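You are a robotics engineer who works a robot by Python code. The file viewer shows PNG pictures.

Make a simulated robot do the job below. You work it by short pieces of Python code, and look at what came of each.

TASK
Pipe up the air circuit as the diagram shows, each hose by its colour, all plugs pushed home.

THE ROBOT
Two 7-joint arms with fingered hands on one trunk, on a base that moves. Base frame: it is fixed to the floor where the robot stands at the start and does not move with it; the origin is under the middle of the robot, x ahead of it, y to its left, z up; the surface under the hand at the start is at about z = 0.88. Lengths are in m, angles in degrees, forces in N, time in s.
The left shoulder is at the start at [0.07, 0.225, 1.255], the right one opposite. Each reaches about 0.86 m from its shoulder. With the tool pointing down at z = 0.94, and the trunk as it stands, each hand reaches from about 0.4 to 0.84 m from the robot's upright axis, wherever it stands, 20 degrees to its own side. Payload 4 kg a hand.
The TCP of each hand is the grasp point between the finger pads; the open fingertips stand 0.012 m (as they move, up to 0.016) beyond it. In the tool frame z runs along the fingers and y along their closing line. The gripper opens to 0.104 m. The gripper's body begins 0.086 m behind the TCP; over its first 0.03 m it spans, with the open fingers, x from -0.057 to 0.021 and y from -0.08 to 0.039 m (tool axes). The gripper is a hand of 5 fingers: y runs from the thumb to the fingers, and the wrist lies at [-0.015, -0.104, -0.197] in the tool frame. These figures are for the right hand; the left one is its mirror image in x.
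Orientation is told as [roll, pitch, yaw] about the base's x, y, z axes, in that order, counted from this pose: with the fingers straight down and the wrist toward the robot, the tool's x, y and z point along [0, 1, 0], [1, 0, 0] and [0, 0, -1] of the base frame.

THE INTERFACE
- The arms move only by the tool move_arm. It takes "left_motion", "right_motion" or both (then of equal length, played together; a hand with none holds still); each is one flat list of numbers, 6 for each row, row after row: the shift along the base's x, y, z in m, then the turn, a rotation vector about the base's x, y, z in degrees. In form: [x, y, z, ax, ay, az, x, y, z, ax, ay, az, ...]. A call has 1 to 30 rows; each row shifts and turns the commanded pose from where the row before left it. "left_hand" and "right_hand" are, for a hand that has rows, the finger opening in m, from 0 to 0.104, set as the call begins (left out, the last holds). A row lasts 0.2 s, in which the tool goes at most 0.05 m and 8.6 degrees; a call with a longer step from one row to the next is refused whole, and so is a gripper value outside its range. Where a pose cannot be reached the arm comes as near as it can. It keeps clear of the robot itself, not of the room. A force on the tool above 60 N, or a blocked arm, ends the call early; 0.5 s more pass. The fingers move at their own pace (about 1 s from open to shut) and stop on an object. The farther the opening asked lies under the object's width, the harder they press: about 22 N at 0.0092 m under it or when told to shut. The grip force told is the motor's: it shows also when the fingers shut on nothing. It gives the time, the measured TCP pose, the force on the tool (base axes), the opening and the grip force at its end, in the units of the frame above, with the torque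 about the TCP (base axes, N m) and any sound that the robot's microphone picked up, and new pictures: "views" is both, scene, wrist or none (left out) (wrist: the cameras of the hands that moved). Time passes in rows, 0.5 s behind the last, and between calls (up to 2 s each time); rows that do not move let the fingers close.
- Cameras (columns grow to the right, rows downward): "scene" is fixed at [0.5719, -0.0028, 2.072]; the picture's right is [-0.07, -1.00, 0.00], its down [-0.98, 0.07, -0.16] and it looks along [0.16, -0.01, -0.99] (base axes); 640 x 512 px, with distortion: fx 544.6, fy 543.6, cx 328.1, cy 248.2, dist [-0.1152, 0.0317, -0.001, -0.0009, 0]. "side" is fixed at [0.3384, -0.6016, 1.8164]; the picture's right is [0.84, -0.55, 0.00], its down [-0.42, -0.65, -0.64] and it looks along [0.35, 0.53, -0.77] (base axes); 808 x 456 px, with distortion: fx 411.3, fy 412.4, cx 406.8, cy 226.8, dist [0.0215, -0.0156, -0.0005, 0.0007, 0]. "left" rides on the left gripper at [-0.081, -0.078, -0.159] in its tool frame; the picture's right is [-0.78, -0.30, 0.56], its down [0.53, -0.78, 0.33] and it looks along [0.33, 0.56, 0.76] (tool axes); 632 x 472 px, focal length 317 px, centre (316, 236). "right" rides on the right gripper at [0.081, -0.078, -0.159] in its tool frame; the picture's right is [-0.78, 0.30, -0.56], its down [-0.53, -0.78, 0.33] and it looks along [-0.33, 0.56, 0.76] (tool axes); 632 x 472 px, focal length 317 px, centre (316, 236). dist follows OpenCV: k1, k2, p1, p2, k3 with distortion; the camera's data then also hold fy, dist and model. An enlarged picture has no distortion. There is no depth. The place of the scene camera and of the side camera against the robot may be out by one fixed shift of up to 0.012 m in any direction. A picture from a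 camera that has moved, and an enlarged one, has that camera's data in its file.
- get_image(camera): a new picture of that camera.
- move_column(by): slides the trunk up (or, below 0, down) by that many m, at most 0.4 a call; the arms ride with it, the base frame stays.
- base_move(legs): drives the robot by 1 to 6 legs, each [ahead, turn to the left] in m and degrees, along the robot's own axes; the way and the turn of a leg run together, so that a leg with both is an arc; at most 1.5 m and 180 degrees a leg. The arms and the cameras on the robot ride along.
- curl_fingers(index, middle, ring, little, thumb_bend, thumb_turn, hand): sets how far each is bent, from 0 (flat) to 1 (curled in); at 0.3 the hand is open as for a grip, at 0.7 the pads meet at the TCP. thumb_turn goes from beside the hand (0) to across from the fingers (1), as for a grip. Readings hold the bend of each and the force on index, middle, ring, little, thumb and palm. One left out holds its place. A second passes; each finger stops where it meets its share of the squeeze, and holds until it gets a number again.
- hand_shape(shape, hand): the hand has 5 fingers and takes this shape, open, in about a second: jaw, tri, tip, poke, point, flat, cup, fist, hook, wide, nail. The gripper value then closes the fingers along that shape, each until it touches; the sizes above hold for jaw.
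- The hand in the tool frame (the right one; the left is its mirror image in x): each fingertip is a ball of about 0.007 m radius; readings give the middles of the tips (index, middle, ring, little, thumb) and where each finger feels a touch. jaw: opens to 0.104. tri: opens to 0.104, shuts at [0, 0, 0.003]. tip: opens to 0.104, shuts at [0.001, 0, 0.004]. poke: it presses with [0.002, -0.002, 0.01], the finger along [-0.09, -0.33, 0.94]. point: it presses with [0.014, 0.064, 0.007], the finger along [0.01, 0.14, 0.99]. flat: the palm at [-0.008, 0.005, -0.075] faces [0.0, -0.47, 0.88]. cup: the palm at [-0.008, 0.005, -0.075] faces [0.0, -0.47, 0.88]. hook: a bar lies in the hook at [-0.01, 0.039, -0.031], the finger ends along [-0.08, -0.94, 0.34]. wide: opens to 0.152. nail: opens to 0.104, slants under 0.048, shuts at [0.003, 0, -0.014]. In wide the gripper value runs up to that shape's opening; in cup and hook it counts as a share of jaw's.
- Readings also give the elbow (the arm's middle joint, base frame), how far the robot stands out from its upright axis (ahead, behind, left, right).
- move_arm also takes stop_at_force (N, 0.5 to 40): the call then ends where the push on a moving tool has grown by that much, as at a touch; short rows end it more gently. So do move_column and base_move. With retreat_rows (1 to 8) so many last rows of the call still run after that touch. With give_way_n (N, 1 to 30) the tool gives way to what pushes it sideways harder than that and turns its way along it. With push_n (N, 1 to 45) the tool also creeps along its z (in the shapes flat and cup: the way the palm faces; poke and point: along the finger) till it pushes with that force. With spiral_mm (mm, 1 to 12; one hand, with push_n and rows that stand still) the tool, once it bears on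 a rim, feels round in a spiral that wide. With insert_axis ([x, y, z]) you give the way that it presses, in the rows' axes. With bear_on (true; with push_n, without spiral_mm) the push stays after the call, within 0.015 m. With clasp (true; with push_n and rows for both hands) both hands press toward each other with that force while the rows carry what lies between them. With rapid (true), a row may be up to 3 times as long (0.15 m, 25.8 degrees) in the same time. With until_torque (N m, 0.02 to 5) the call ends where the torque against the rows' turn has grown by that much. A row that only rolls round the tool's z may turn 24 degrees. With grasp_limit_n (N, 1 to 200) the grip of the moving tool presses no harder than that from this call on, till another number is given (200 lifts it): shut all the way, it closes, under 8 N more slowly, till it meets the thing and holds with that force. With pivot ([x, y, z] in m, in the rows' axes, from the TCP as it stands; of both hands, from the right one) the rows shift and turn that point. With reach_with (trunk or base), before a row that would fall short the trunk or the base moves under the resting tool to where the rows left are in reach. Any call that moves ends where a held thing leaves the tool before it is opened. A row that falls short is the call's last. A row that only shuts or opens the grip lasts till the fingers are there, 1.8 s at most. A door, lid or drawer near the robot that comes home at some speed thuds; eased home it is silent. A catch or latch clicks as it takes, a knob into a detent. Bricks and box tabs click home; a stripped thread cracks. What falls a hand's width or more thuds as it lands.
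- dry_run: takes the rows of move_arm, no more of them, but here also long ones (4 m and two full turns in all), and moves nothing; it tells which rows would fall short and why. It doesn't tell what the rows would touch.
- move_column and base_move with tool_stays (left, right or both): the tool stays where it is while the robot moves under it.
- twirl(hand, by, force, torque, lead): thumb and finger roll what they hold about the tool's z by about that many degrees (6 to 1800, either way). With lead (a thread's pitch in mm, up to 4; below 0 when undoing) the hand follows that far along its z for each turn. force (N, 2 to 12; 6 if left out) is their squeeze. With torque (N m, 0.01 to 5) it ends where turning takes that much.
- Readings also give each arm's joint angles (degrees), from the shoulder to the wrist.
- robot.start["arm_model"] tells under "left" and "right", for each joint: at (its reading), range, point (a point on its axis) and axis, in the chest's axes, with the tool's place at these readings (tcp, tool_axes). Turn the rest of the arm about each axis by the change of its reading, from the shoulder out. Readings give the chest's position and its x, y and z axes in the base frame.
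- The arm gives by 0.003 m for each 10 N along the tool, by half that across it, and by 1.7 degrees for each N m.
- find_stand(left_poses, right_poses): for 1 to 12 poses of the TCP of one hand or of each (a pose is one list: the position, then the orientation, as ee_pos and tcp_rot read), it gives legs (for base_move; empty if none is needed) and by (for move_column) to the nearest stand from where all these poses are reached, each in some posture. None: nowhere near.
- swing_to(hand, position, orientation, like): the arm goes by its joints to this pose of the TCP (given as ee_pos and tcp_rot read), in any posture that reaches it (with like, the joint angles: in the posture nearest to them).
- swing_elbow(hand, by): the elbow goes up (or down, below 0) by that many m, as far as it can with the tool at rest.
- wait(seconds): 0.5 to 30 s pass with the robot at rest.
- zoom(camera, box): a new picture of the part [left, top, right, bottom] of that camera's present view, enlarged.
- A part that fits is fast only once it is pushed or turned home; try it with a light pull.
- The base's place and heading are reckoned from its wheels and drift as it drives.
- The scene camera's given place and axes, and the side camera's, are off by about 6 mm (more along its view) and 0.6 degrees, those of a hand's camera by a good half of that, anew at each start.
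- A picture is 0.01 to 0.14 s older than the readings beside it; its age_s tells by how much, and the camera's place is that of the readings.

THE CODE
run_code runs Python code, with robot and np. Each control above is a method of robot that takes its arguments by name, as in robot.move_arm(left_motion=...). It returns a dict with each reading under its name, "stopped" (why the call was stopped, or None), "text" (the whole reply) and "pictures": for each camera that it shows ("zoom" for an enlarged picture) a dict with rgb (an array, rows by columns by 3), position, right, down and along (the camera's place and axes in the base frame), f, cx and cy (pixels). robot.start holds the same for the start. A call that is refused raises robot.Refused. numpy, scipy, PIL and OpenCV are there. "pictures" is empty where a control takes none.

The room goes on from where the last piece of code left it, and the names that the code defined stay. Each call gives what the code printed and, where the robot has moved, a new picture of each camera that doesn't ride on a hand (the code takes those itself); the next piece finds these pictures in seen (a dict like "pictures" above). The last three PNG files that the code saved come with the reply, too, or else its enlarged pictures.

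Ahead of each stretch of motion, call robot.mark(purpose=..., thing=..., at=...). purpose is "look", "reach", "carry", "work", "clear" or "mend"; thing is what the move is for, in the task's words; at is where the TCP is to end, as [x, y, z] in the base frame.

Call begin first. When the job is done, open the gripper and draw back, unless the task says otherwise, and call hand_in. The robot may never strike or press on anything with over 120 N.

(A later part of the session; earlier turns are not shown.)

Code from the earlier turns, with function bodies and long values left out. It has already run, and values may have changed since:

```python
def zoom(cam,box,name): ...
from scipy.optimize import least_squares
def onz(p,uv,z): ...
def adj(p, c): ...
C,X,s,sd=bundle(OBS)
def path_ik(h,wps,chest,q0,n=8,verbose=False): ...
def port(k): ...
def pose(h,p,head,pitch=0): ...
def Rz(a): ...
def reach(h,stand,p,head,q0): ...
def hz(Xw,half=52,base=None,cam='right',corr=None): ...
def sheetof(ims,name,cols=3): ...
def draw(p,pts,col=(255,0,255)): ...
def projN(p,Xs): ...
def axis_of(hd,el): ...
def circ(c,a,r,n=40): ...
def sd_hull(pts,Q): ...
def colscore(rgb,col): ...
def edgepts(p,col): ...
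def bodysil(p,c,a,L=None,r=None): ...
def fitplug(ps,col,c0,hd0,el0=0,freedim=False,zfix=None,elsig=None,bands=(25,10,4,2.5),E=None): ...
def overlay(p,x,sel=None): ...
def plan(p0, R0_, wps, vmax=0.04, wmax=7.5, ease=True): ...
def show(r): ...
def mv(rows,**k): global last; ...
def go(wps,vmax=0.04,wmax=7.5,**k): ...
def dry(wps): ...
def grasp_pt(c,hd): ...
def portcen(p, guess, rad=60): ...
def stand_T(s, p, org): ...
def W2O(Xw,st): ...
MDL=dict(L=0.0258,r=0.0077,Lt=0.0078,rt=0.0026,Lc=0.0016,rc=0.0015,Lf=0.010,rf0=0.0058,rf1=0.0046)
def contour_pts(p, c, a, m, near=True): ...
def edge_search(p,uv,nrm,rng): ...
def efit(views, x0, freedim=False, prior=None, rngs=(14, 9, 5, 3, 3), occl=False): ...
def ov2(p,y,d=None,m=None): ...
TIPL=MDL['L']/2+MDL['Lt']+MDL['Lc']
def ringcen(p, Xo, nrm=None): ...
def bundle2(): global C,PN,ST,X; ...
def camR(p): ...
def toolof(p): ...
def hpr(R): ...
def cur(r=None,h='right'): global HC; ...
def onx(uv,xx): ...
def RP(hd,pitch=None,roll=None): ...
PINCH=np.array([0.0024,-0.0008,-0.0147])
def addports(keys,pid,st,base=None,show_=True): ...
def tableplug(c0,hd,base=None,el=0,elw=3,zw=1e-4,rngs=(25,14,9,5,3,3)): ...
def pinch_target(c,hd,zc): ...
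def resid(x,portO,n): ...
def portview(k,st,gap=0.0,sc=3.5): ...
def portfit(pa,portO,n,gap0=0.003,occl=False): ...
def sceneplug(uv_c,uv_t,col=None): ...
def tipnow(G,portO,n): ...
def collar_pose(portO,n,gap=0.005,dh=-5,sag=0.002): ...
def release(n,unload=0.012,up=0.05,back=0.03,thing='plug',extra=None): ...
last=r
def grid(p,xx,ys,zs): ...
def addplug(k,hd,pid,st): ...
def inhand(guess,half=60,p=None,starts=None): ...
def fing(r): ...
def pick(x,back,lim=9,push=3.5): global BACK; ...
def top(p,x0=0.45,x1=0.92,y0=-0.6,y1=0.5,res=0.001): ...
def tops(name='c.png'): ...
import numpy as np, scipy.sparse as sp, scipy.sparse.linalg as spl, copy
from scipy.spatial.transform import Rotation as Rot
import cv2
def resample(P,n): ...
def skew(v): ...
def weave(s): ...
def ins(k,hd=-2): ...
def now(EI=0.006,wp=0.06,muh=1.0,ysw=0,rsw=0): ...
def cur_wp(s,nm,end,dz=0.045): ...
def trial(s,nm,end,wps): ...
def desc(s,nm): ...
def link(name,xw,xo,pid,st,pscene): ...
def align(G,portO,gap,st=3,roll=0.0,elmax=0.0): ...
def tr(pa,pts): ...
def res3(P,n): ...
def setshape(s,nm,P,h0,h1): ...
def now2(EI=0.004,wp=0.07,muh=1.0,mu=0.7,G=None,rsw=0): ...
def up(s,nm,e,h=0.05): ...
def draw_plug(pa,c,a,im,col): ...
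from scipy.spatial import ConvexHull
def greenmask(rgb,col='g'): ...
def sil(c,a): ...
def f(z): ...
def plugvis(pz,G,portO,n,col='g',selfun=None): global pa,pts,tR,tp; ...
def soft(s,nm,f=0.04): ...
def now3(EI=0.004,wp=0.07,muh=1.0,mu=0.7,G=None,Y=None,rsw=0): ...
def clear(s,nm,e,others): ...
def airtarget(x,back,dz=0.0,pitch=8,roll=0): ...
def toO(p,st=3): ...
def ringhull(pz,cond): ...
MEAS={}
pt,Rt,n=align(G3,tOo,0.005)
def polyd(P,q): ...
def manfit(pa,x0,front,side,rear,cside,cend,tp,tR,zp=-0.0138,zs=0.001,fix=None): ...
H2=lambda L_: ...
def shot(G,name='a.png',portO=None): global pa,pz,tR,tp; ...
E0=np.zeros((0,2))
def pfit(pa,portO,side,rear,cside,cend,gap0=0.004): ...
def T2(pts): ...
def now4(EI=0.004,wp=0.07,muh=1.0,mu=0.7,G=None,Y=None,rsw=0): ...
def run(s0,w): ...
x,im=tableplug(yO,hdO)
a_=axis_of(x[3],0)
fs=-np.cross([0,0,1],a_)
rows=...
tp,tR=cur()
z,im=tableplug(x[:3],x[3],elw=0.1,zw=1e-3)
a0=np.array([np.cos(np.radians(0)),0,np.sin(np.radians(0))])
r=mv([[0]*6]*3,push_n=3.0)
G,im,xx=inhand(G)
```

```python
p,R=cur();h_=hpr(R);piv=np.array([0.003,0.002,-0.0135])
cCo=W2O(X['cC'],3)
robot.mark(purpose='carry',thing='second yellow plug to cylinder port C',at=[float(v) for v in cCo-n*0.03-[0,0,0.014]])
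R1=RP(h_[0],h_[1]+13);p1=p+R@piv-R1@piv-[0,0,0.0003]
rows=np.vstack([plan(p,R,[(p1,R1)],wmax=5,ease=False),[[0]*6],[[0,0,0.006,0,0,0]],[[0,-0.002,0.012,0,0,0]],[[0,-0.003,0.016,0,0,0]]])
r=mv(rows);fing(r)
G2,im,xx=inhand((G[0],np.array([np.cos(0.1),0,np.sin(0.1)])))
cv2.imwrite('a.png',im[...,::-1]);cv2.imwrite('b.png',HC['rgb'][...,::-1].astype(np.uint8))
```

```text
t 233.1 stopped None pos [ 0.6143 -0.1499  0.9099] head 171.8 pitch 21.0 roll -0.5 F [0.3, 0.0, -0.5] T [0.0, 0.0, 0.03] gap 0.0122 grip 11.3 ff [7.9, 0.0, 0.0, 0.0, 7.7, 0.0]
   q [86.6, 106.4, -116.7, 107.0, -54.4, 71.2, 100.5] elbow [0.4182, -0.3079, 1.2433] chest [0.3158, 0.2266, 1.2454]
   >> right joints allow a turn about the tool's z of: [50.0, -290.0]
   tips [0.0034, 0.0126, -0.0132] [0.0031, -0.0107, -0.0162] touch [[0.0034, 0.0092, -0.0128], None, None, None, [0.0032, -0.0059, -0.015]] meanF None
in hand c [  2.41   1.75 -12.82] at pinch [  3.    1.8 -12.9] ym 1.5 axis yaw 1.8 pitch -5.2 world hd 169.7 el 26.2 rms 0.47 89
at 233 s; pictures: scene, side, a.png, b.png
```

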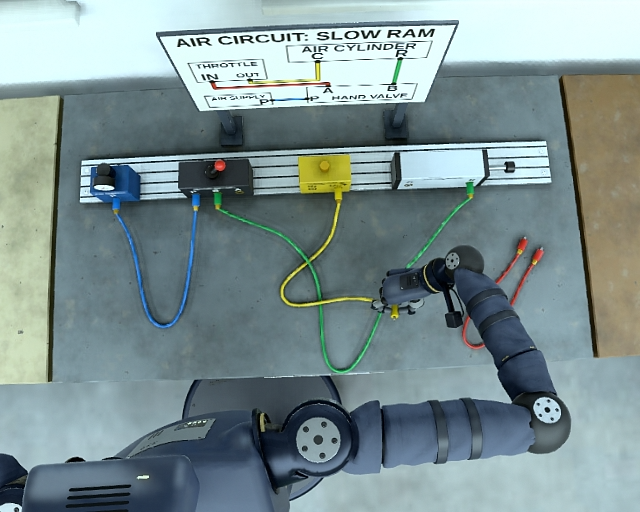

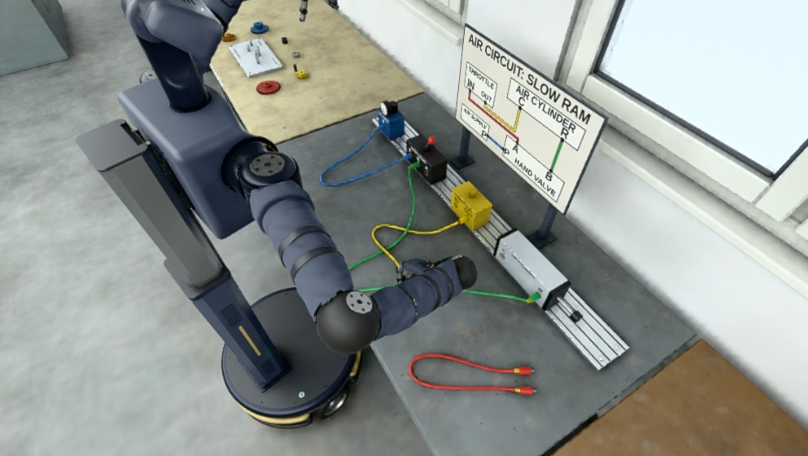

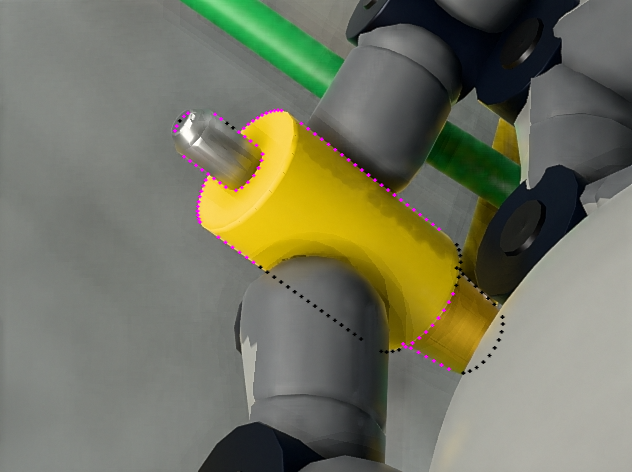

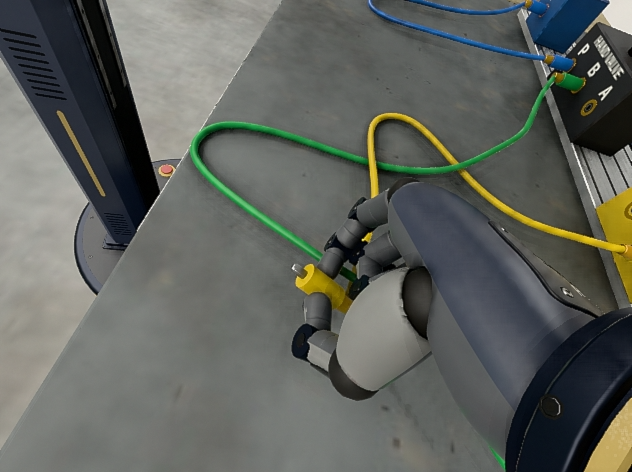

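```python
wps=[(np.array([0.635,-0.17,1.01]),RP(-160,12)),(np.array([0.695,-0.20,1.06]),RP(-100,5))]
dry(wps+[(np.array([0.775,-0.205,1.02]),RP(-40,3)),(np.array([0.80,-0.205,0.93]),RP(-3,2)),(np.array([0.875,-0.205,0.912]),RP(-2,2))])
r=go(wps,vmax=0.03,wmax=7);fing(r)
G3,im,xx=inhand(G2)
sheetof([im,HC['rgb']],'a.png',2);p=zoom('side',[300,150,560,330],'b')
```

```text
every row is in reach
right fingertips at the last pose, as now bent (base frame): [[0.878, -0.219, 0.926], [0.865, -0.203, 0.971], [0.849, -0.2, 0.976], [0.836, -0.198, 0.981], [0.879, -0.195, 0.928]]
t 236.8 stopped None pos [ 0.6951 -0.2004  1.0606] head -99.8 pitch 5.1 roll 0.3 F [-0.3, 0.5, -0.8] T [0.0, -0.02, -0.01] gap 0.0122 grip 10.7 ff [7.7, 0.0, 0.0, 0.0, 7.5, 0.0]
   q [84.3, 89.3, -91.2, 103.0, -73.0, 116.2, 40.0] elbow [0.5183, -0.2966, 1.2913] chest [0.3166, 0.2273, 1.2932]
   >> right joints allow a turn about the tool's z of: [170.0, -130.0]
   tips [0.0034, 0.0126, -0.0132] [0.0031, -0.0107, -0.0162] touch [[0.0026, 0.0093, -0.0134], None, None, None, [0.003, -0.0059, -0.0151]] meanF None
in hand c [  2.4    1.67 -12.82] at pinch [  3.    1.7 -12.9] ym 1.5 axis yaw 2.1 pitch -5.5 world hd -102.0 el 10.8 rms 0.56 92
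at 237 s; pictures: scene, side, a.png, b.png
```

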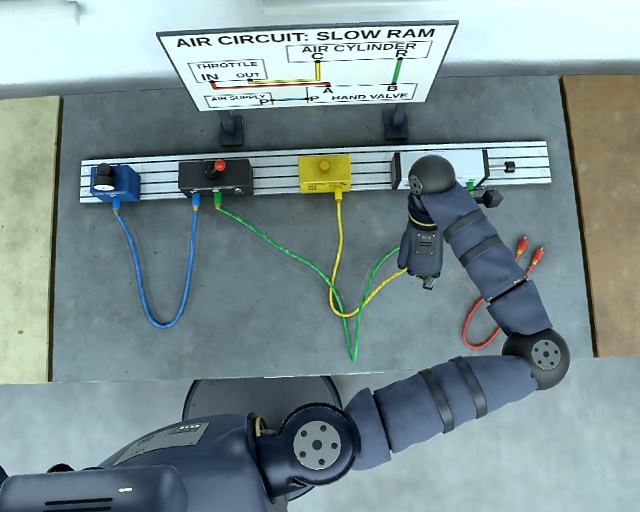

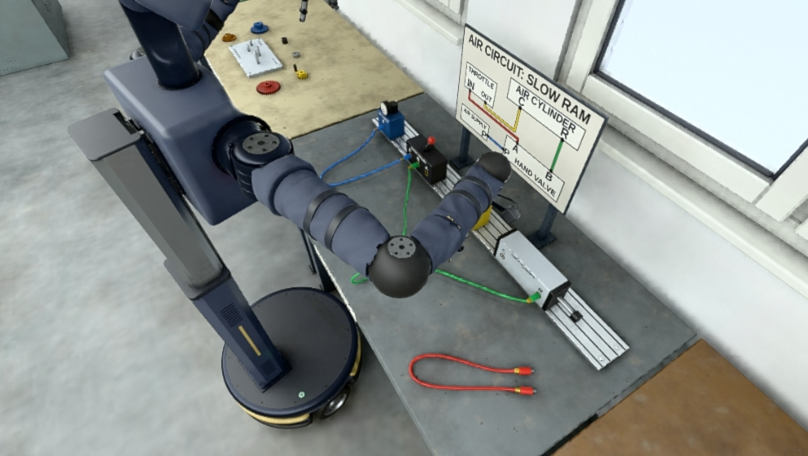

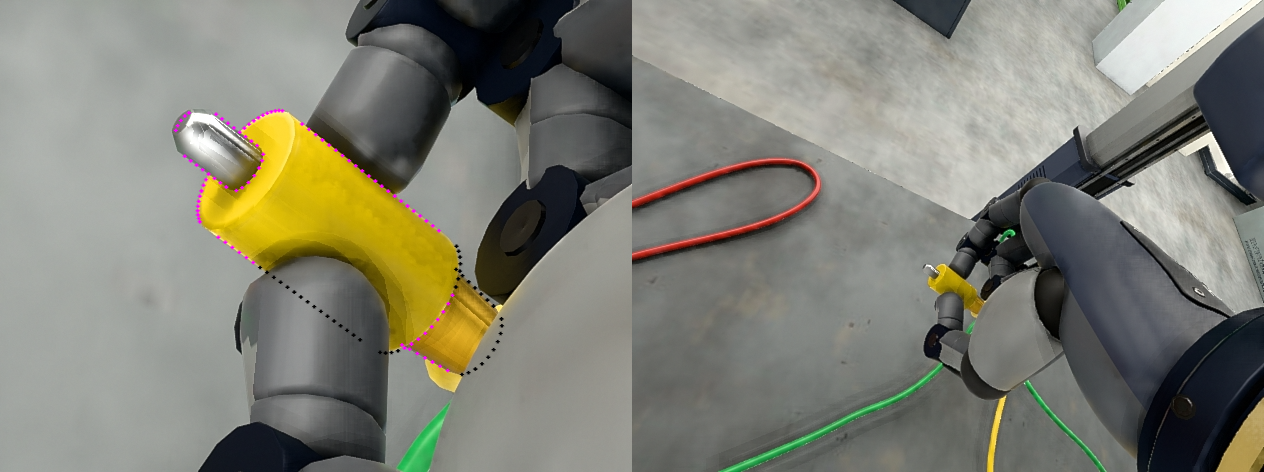

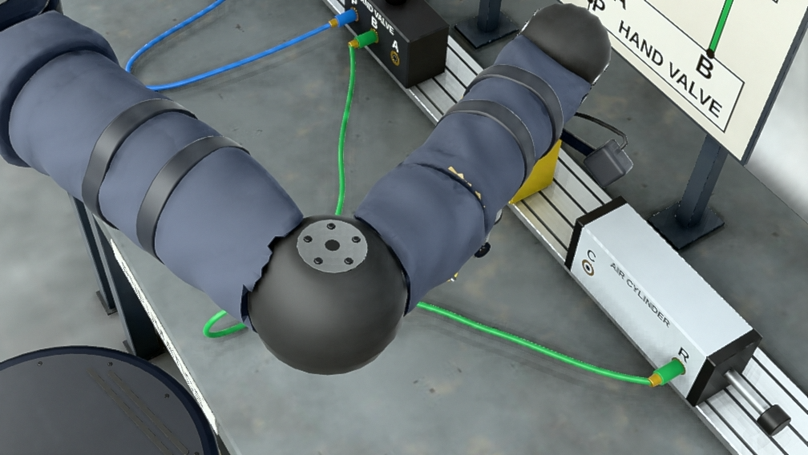

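```python
def align2(G,portO,gap,pitch,dh=0.0,roll=0.0):
    _,R,n=align(G,portO,gap,roll=roll);h=hpr(R);R=RP(h[0]+dh,pitch,roll);return portO-n*gap-R@(G[0]+G[1]*TIPL),R,n
ptS,RtS,n=align2(G3,cCo,0.068,2);left=np.cross([0,0,1],n);print(ptS,hpr(RtS))
r=go([(np.array([0.77,-0.205,1.02]),RP(-42,3)),(ptS+[0,0,0.01],RtS)],vmax=0.03,wmax=7);fing(r)
G4,im,xx=inhand(G3)
pz=hz(cCo,base=HC);pa=adj(pz,C['right'])
uv,hull=ringhull(pz,lambda r,g,b:(r-b>45));MEAS['cC']=onz(pa,uv,cCo[2]);print(uv,(MEAS['cC']-cCo)*1000)
i2=np.ascontiguousarray(pz['rgb'].astype(np.uint8)).copy();cv2.polylines(i2,[hull],True,(255,0,255),1)
sheetof([im,i2,HC['rgb']],'a.png',3);tops()
```

```text
[ 0.7943 -0.1996  0.9097] [0.02 2.   0.  ]
t 241.2 stopped None pos [ 0.7975 -0.1998  0.9188] head 0.1 pitch 1.7 roll -0.1 F [0.1, 0.7, 0.8] T [0.0, -0.01, 0.0] gap 0.0121 grip 10.9 ff [7.5, 0.1, 0.1, 0.0, 7.6, 0.0]
   q [88.0, 77.4, -120.2, 108.8, -127.7, 87.5, -35.9] elbow [0.5772, -0.2768, 1.2751] chest [0.316, 0.2278, 1.2892]
   >> right joints allow a turn about the tool's z of: [250.0, -210.0]
   tips [0.0034, 0.0126, -0.0132] [0.0031, -0.0107, -0.0162] touch [[0.0024, 0.0095, -0.013], None, None, None, [0.0027, -0.0058, -0.015]] meanF None
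in hand c [  2.36   1.81 -12.51] at pinch [  3.    1.8 -12.6] ym 1.5 axis yaw 2.0 pitch -5.0 world hd -2.0 el 6.8 rms 0.50 89
[336.7903 231.9347] [-1.3495 -1.4783  0.    ]
at 241 s; pictures: scene, side, a.png, c.png
```

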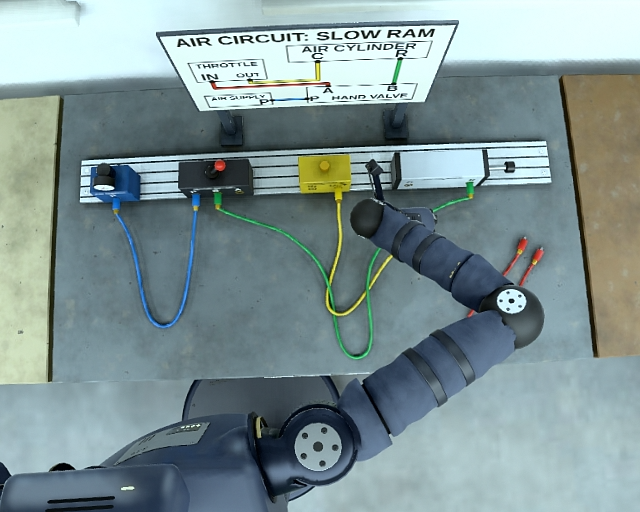

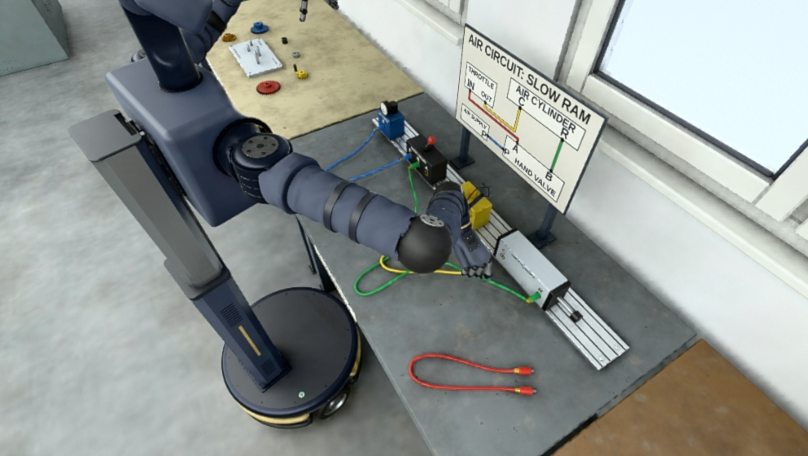

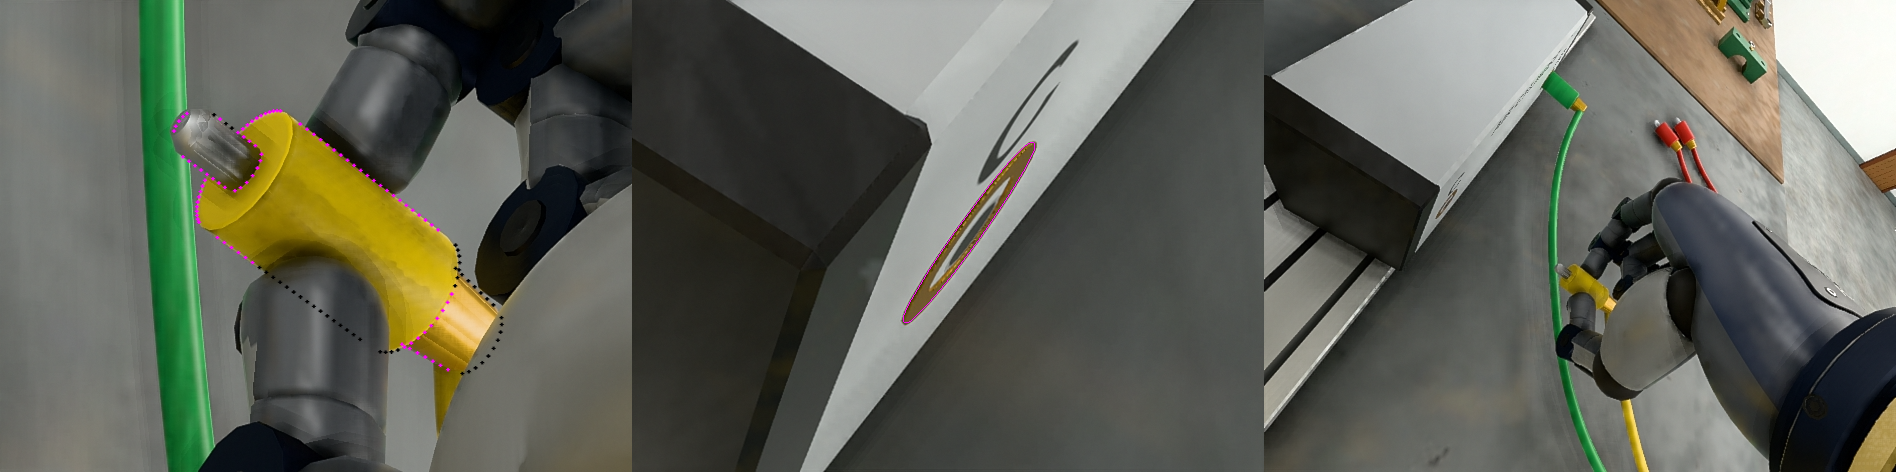

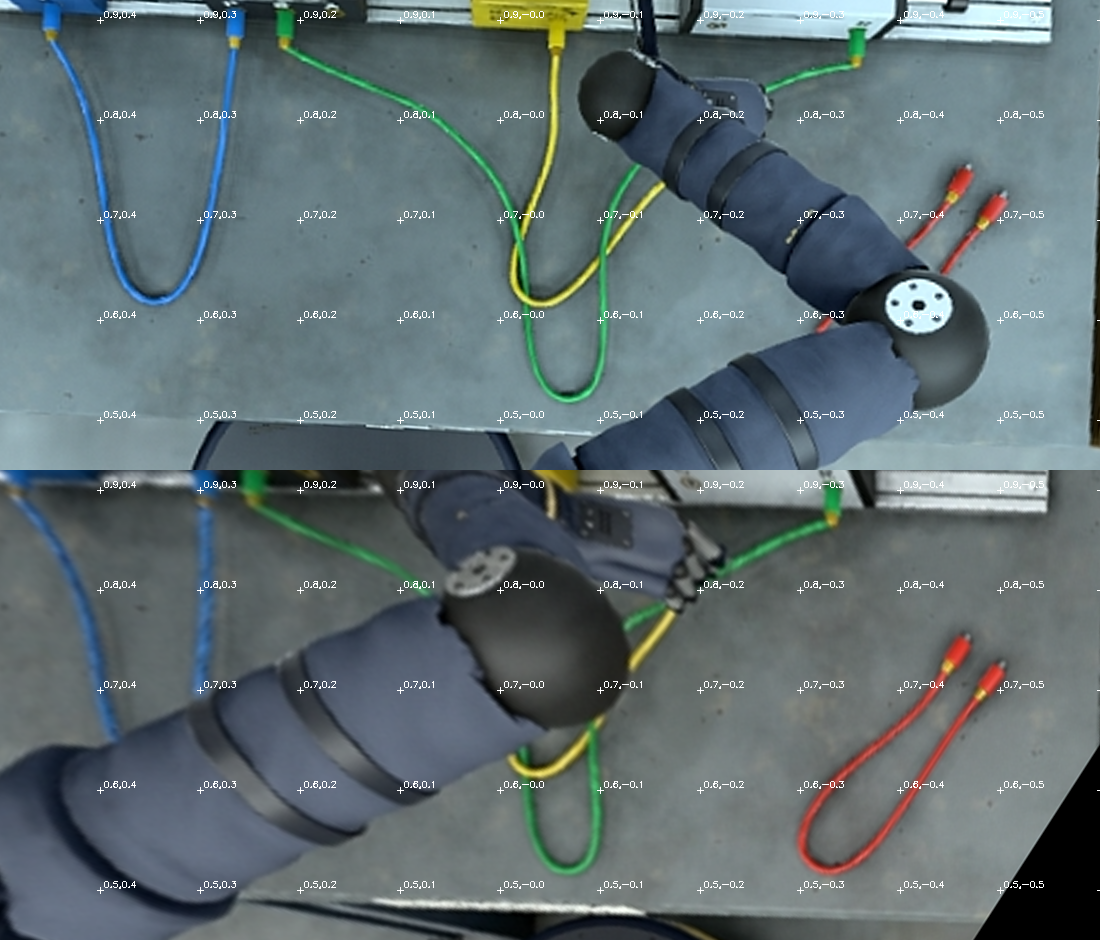

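```python
cCo=W2O(X['cC'],3)*0.3+0.7*MEAS['cC']-left*0.0003
pt,Rt,n=align2(G4,cCo,0.005,1.5)
r=go([(pt-n*0.02+[0,0,0.004],Rt),(pt,Rt)],vmax=0.016);fing(r)
d=tipnow(G4,cCo,n);shot(G4)
cv2.imwrite('b.png',HC['rgb'][...,::-1].astype(np.uint8))
```

```text
t 242.7 stopped None pos [ 0.8586 -0.204   0.9108] head 0.1 pitch 1.7 roll -0.2 F [-0.9, 1.0, -0.6] T [0.01, -0.02, -0.03] gap 0.0121 grip 11.5 ff [7.6, 0.1, 0.0, 0.1, 8.0, 0.0]
   q [87.6, 69.7, -118.3, 95.7, -123.3, 84.4, -41.6] elbow [0.6152, -0.2517, 1.2659] chest [0.3165, 0.2277, 1.2799]
   >> right joints allow a turn about the tool's z of: [240.0, -90.0]
   tips [0.0034, 0.0126, -0.0132] [0.0031, -0.0107, -0.0162] touch [[0.0031, 0.0088, -0.0131], None, None, None, [0.0034, -0.0066, -0.0144]] meanF None
tip (if unslipped) along -5.8 left -0.6 up -0.8
at 243 s; pictures: scene, side, a.png, b.png
```

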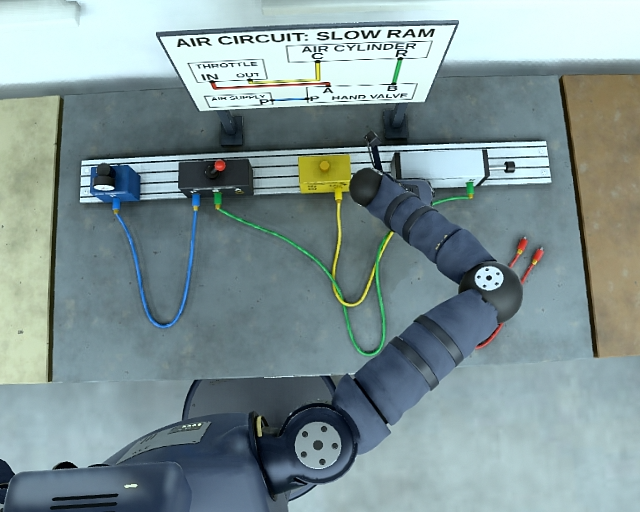

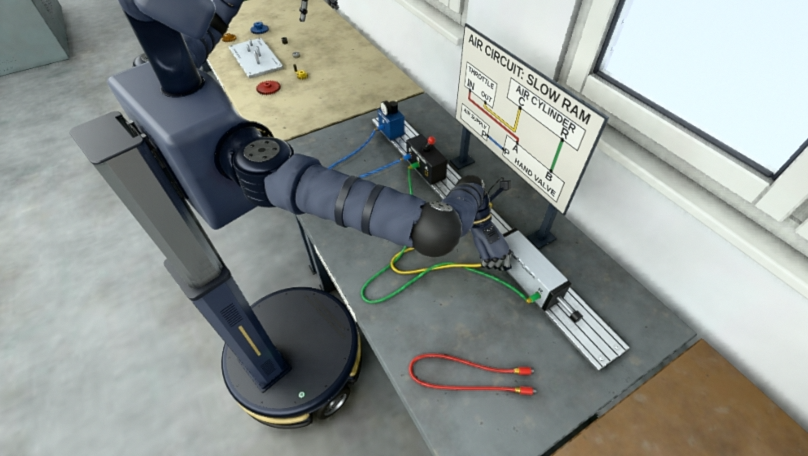

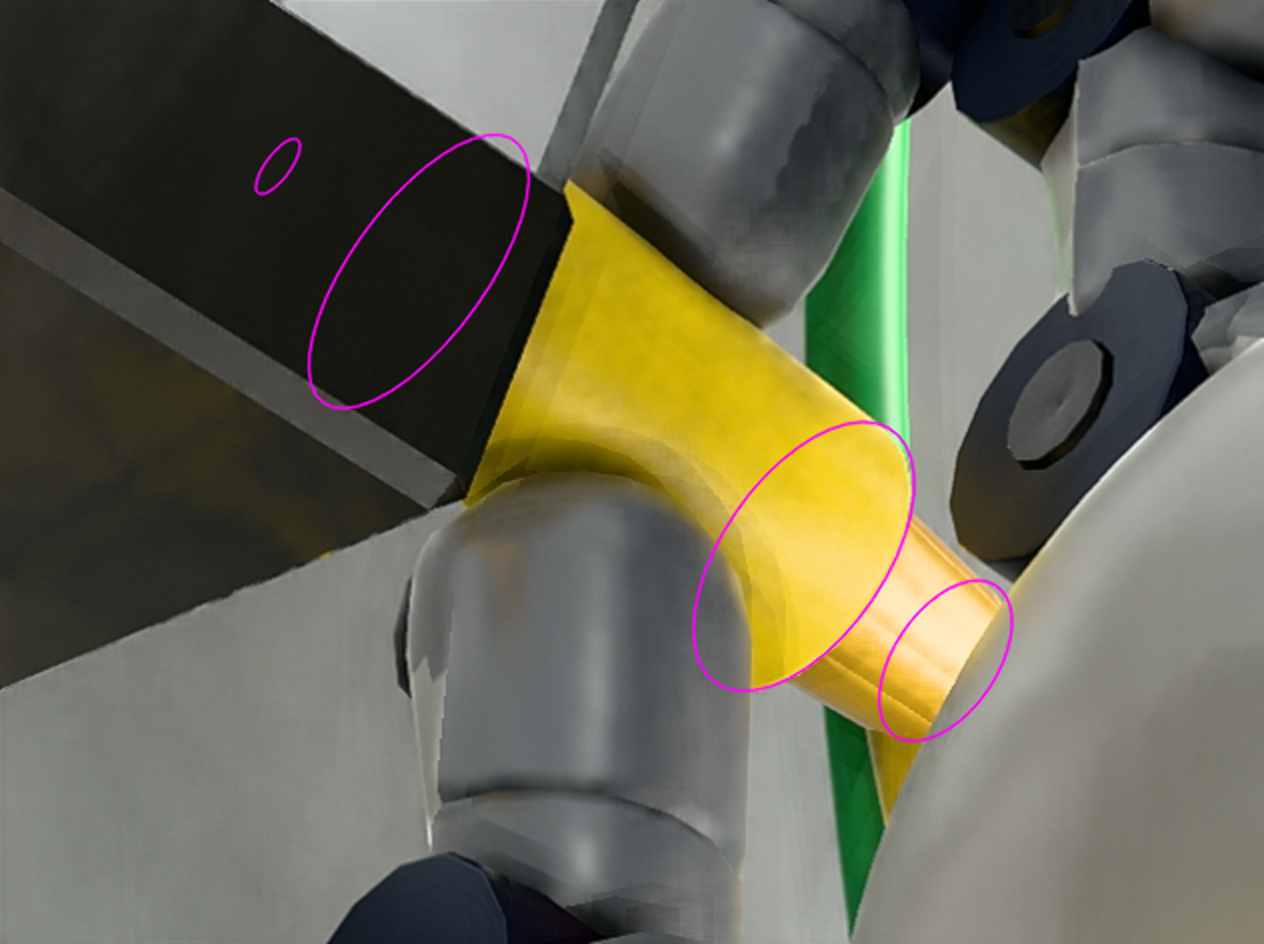

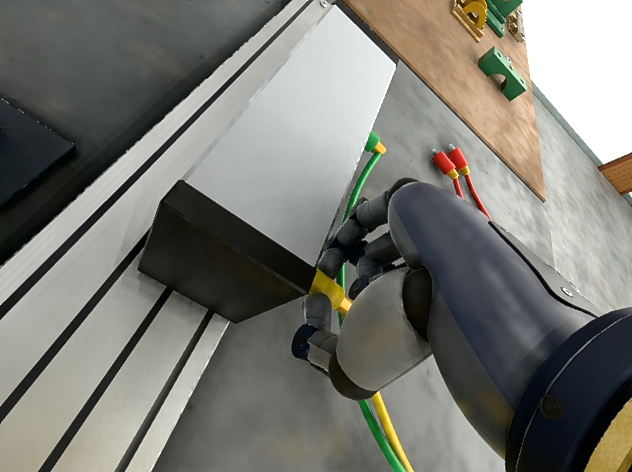

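```python
p,R=cur()
robot.mark(purpose='work',thing='yellow plug into cylinder port C',at=[float(v) for v in p+n*0.012+[0,0,0.003]])
Z6=[0,0,0]
rows=[list(n*0.003+left*0.0006+np.array([0,0,0.0008]))+Z6,list(n*0.003)+Z6,list(n*0.003+np.array([0,0,0.0005]))+Z6,list(n*0.003+left*0.0004+np.array([0,0,0.0012]))+Z6,list(n*0.002+left*0.0003+np.array([0,0,0.001]))+Z6,[0]*6,[0]*6]
r=mv(rows,stop_at_force=12,grasp_limit_n=12);fing(r)
tipnow(G4,cCo,n);shot(G4,portO=cCo)
pin=tp+tR@np.array([0.003,0.0018,-0.0126])-cCo;print('pinch from port',(np.array([pin@n,pin@left,pin[2]])*1000).round(1))
```

```text
t 244.3 stopped None pos [ 0.868  -0.205   0.9128] head -0.2 pitch 1.6 roll -0.1 F [-8.8, -0.6, -0.8] T [0.0, -0.14, -0.04] gap 0.0119 grip 11.7 ff [9.3, 0.0, 0.1, 0.0, 8.9, 0.1]
   q [87.6, 68.3, -117.7, 93.1, -122.5, 84.3, -42.8] elbow [0.6246, -0.2461, 1.2662] chest [0.3147, 0.2285, 1.2797]
   >> right joints allow a turn about the tool's z of: [240.0, -90.0]
   tips [0.0045, 0.0132, -0.0137] [0.0018, -0.0107, -0.0162] touch [[0.0035, 0.0095, -0.0128], None, None, None, [0.001, -0.0056, -0.0149]] meanF [-7.78, 0.16, -0.87]
tip (if unslipped) along 4.8 left -0.6 up 2.4
pinch from port [-16.1  -0.6   0. ]
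at 244 s; pictures: scene, side, a.png
```

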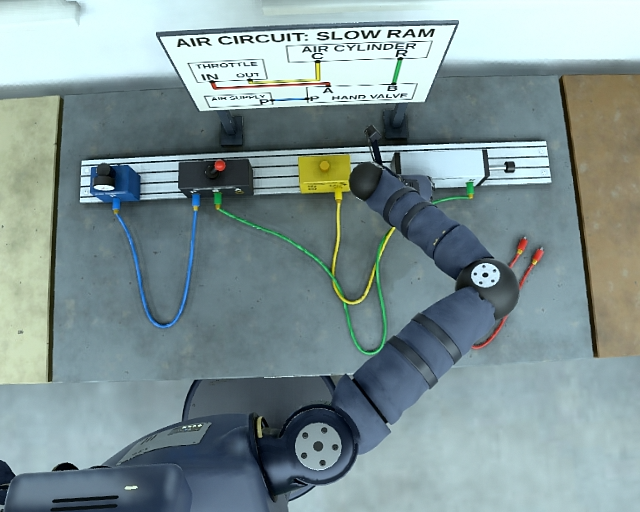

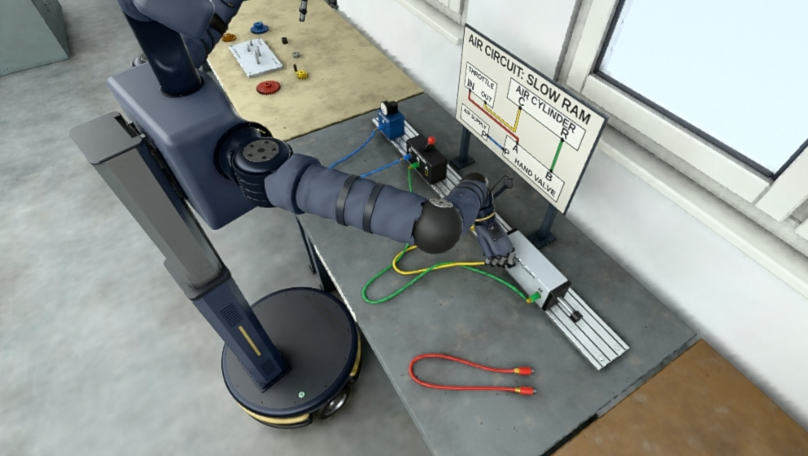

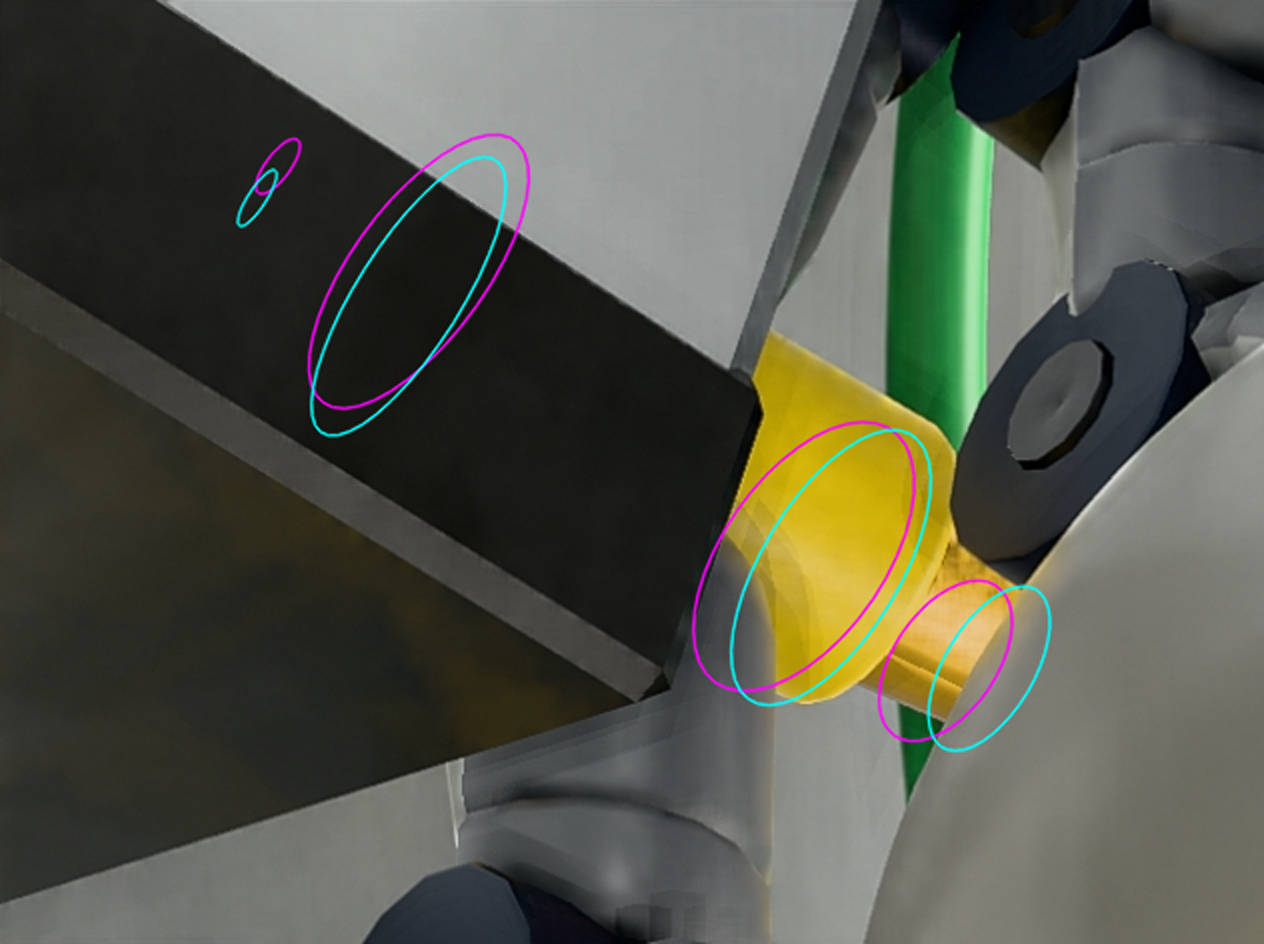

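```python
p,R=cur();h_=hpr(R);piv=np.array([0.003,0.0018,-0.0126]);R1=RP(h_[0],h_[1]+3);p1=p+R@piv-R1@piv+n*0.005+left*0.0007
row=np.concatenate([p1-p,np.degrees(Rot.from_matrix(R1@R.T).as_rotvec())])/2
r=mv([row,row,[0]*6,[0]*6]);fing(r)
shot(G4,portO=cCo)
pin=tp+tR@piv-cCo;print('pinch from port',(np.array([pin@n,pin@left,pin[2]])*1000).round(1))
```

```text
t 245.4 stopped None pos [ 0.8744 -0.2047  0.9144] head -0.1 pitch 4.4 roll -0.2 F [-9.8, -1.1, -0.1] T [-0.01, -0.13, -0.04] gap 0.0117 grip 12.0 ff [10.4, 0.1, 0.1, 0.1, 9.2, 0.1]
   q [87.4, 68.8, -117.5, 94.0, -124.3, 83.2, -40.8] elbow [0.6174, -0.246, 1.2672] chest [0.3144, 0.2284, 1.2797]
   >> right joints allow a turn about the tool's z of: [240.0, -90.0]
   tips [0.0045, 0.0132, -0.0137] [0.0018, -0.0107, -0.0162] touch [[0.0034, 0.0088, -0.0118], None, None, None, [-0.0008, -0.0051, -0.0139]] meanF [-9.51, -0.33, -0.24]
pinch from port [-10.7  -0.4   3.2]
at 245 s; pictures: scene, side, a.png
```

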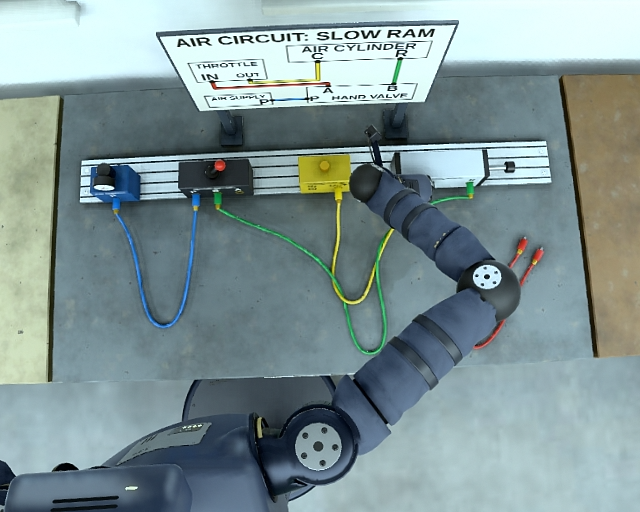

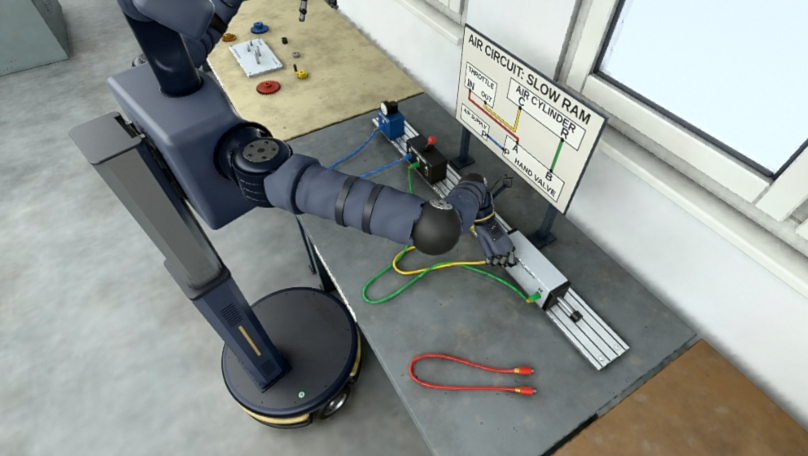

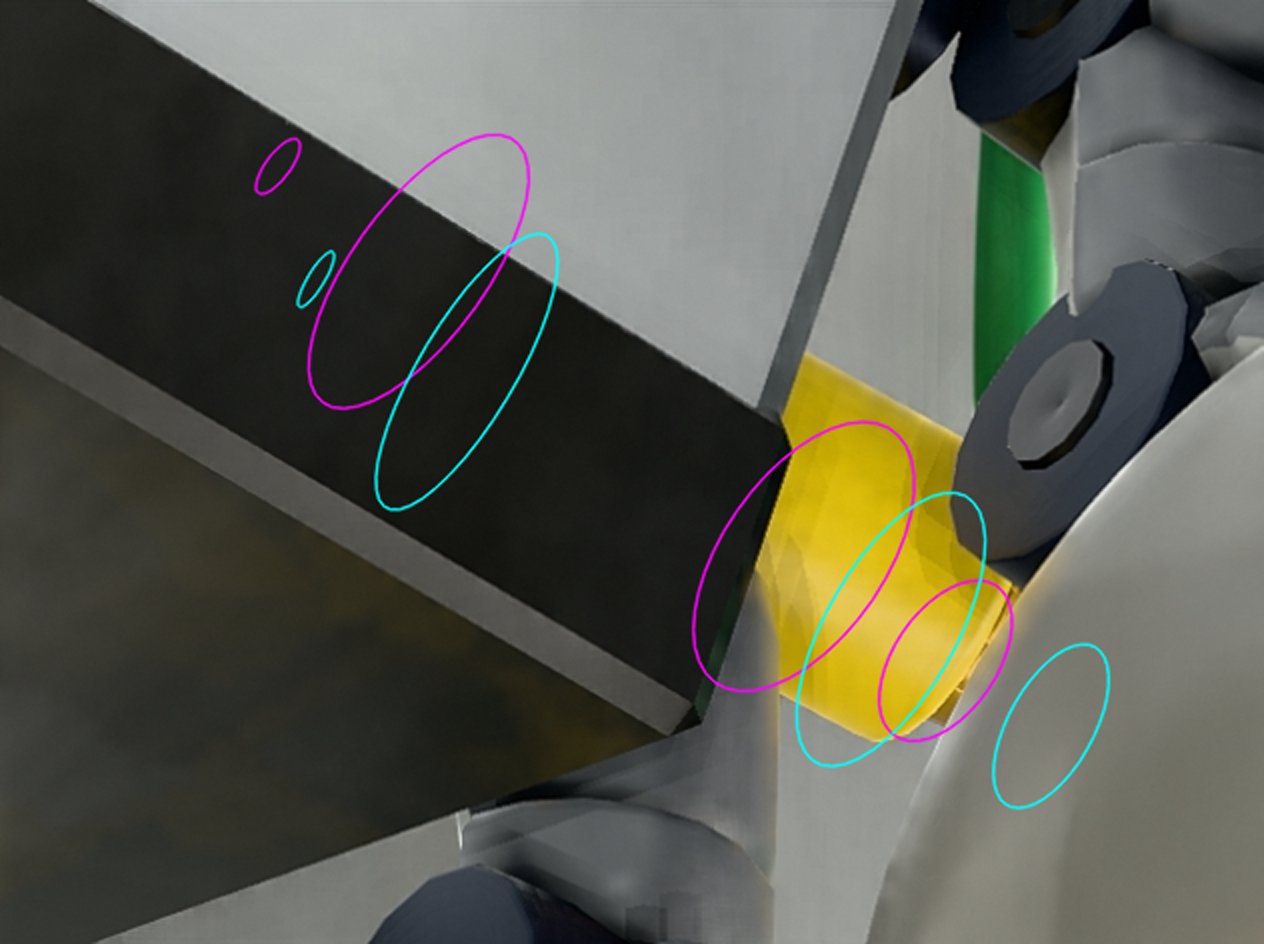

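```python
sd=H2([(810,355),(880,393),(950,432),(790,698),(860,733)]);rr=H2([(1005,590),(985,635),(960,680),(930,715),(895,738)])
z=pfit(pa,cCo,sd,rr,E0,E0)
ft=np.array(last['right_fingertips']);ym=(ft[0,1]+ft[4,1])/2+0.0005
for zp in(-0.0105,-0.0115,-0.0125):
    def f(z):
        L=MDL['L']/2;a=axis_of(z[3],z[4]);c=z[:3];cp=lambda s_,r_:projN(pa,circ(c+a*s_,a,r_));F,Rr=cp(L,MDL['r']),cp(-L,MDL['r'])
        hd=lambda P,q:(lambda E:(q@E[:,:2].T+E[:,2]).max(1))(ConvexHull(P).equations)
        cc=tR.T@(c-tp);aa=tR.T@a;q=cc+aa/aa[0]*(0.003-cc[0]);t=c+a*(L+0.004)-cCo
        return np.concatenate([hd(np.vstack([F,Rr]),sd),hd(Rr,rr),[(q[1]-ym)/0.0005,(q[2]-zp)/0.0003,t[2]/0.001,t@left/0.001]])
    s_=least_squares(f,z,x_scale=[1e-3]*3+[2,2]);resid(s_.x,cCo,n);print((s_.fun**2).sum().round(1))
```

```text
tip from port: along 3.5 left -0.5 up -0.3 | heading err 1.2 el -5.5
ssq 2.6 c in tool [ -4.5   2.  -11.7]
tip from port: along 3.6 left -0.3 up -0.1 | heading err 1.3 el -5.2
2.5
tip from port: along 4.0 left 0.1 up 0.7 | heading err 1.6 el -4.9
3.2
tip from port: along 4.4 left 0.6 up 1.5 | heading err 1.7 el -4.6
9.0
at 245 s; pictures: none, as the robot has not moved
```

```python
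pc,Rc=collar_pose(cCo,n,gap=0.005,dh=-2,sag=0.003);pc=pc-n*0.001
r=mv([list(-n*0.0015-np.array([0,0,0.0016]))+[0,0,0]]*2);fing(r)
p,R=cur()
r=mv(np.vstack([np.zeros((1,6)),plan(p,R,[(pc,Rc)],vmax=0.01)]),right_hand=0.020);fing(r)
tp,tR=cur();pz=hz(cCo-n*0.022,half=60,base=HC)
x,im=portfit(adj(pz,C['right']),cCo,n,0.005)
rear=x[:3]-axis_of(x[3],x[4])*MDL['L']/2;print('rear in tool',(tR.T@(rear-tp)*1000).round(1))
cv2.imwrite('a.png',im[...,::-1])
```

```text
t 246.3 stopped None pos [ 0.8746 -0.2036  0.9143] head -0.2 pitch 4.6 roll -0.2 F [-5.4, 0.3, 1.2] T [0.01, -0.09, -0.03] gap 0.0121 grip 12.1 ff [10.9, 0.0, 0.1, 0.0, 9.6, 0.0]
   q [87.1, 68.9, -117.5, 94.1, -124.6, 83.0, -40.1] elbow [0.6211, -0.249, 1.2638] chest [0.3148, 0.2287, 1.2797]
   >> right joints allow a turn about the tool's z of: [240.0, -90.0]
   tips [0.0045, 0.0132, -0.0137] [0.0027, -0.011, -0.0166] touch [[0.0024, 0.0091, -0.0127], None, None, None, [0.0024, -0.0056, -0.0117]] meanF None
t 249.6 stopped None pos [ 0.848  -0.2043  0.9042] head -3.8 pitch 7.8 roll 0.0 F [-0.3, -0.1, 0.0] T [0.02, 0.07, -0.02] gap 0.0192 grip 0.1 ff [0.0, 0.0, 0.0, 0.0, 0.0, 0.0]
   q [85.6, 72.2, -117.8, 100.4, -127.9, 84.0, -31.6] elbow [0.6081, -0.2586, 1.2613] chest [0.3155, 0.2276, 1.2801]
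   >> right joints allow a turn about the tool's z of: [230.0, -100.0]
   tips [0.0029, 0.0166, -0.0138] [0.0028, -0.0175, -0.0143] touch None meanF None
tip from port: along 3.7 left -0.2 up 0.0 | heading err -3.7 el 2.7
gap 5.1 mm rms 0.50 83
rear in tool [ 11.1  -2.2 -17. ]
at 250 s; pictures: scene, side, a.png
```

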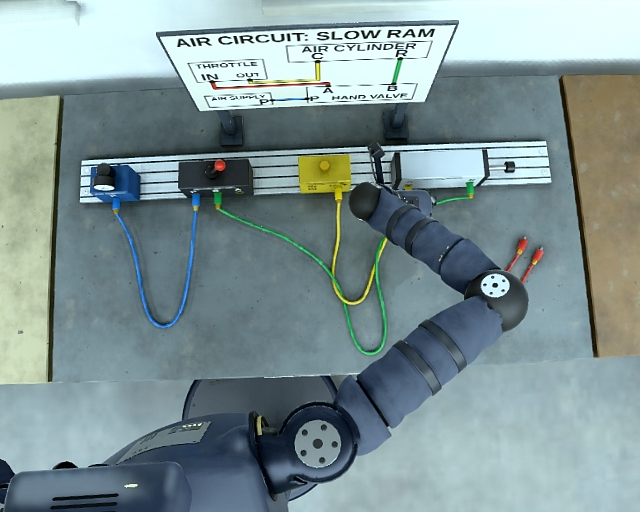

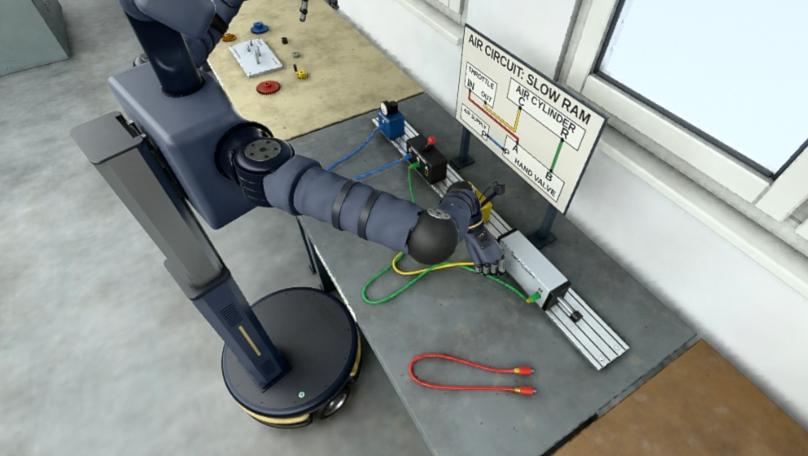

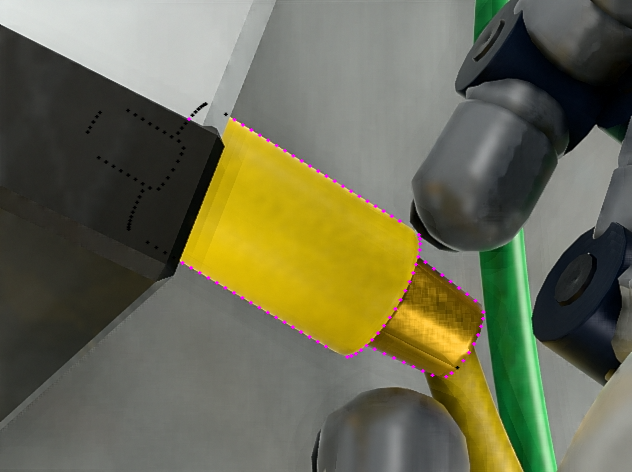

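```python
dv=tR@(tR.T@(rear-tp)-np.array([0.0094,-0.0012,-0.0150]));print(dv*1000)
r=mv([list(dv)+[0,0,0]])
r=mv([[0]*6]*4,right_hand=0.0,grasp_limit_n=10);fing(r)
tp,tR=cur();pz=hz(cCo-n*0.022,half=60,base=HC)
x,im=portfit(adj(pz,C['right']),cCo,n,0.005)
rear=x[:3]-axis_of(x[3],x[4])*MDL['L']/2;print('rear in tool',(tR.T@(rear-tp)*1000).round(1))
cv2.imwrite('a.png',im[...,::-1])
```

```text
[1.4496 0.8973 2.2362]
t 250.1 stopped None pos [ 0.8487 -0.2019  0.9069] head -3.8 pitch 7.8 roll 0.0 F [-0.1, 0.0, -0.6] T [0.04, 0.0, -0.01] gap 0.0192 grip 0.1 ff [0.0, 0.0, 0.1, 0.0, 0.1, 0.0]
   q [85.7, 72.1, -117.6, 100.3, -127.8, 84.3, -31.8] elbow [0.6081, -0.2586, 1.2613] chest [0.3156, 0.2277, 1.2801]
   >> right joints allow a turn about the tool's z of: [230.0, -100.0]
t 252.0 stopped None pos [ 0.8476 -0.2039  0.9062] head -3.9 pitch 7.8 roll 0.0 F [-1.9, -0.1, 0.1] T [-0.01, 0.01, -0.05] gap 0.0042 grip 9.8 ff [8.6, 0.0, 0.0, 0.0, 5.9, 0.0]
   q [85.7, 72.2, -117.6, 100.4, -127.8, 84.3, -31.7] elbow [0.6081, -0.2586, 1.2613] chest [0.3152, 0.2275, 1.2801]
   >> right joints allow a turn about the tool's z of: [230.0, -100.0]
   tips [0.0042, 0.0069, -0.0137] [0.0031, -0.012, -0.0149] touch [[0.0057, 0.0032, -0.0141], None, None, None, [0.003, -0.0066, -0.0161]] meanF [-0.69, -0.12, -0.04]
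tip from port: along 4.4 left 0.0 up 0.2 | heading err -2.8 el 4.0
gap 4.3 mm rms 0.51 74
rear in tool [ 10.3  -1.3 -15.1]
at 252 s; pictures: scene, side, a.png
```

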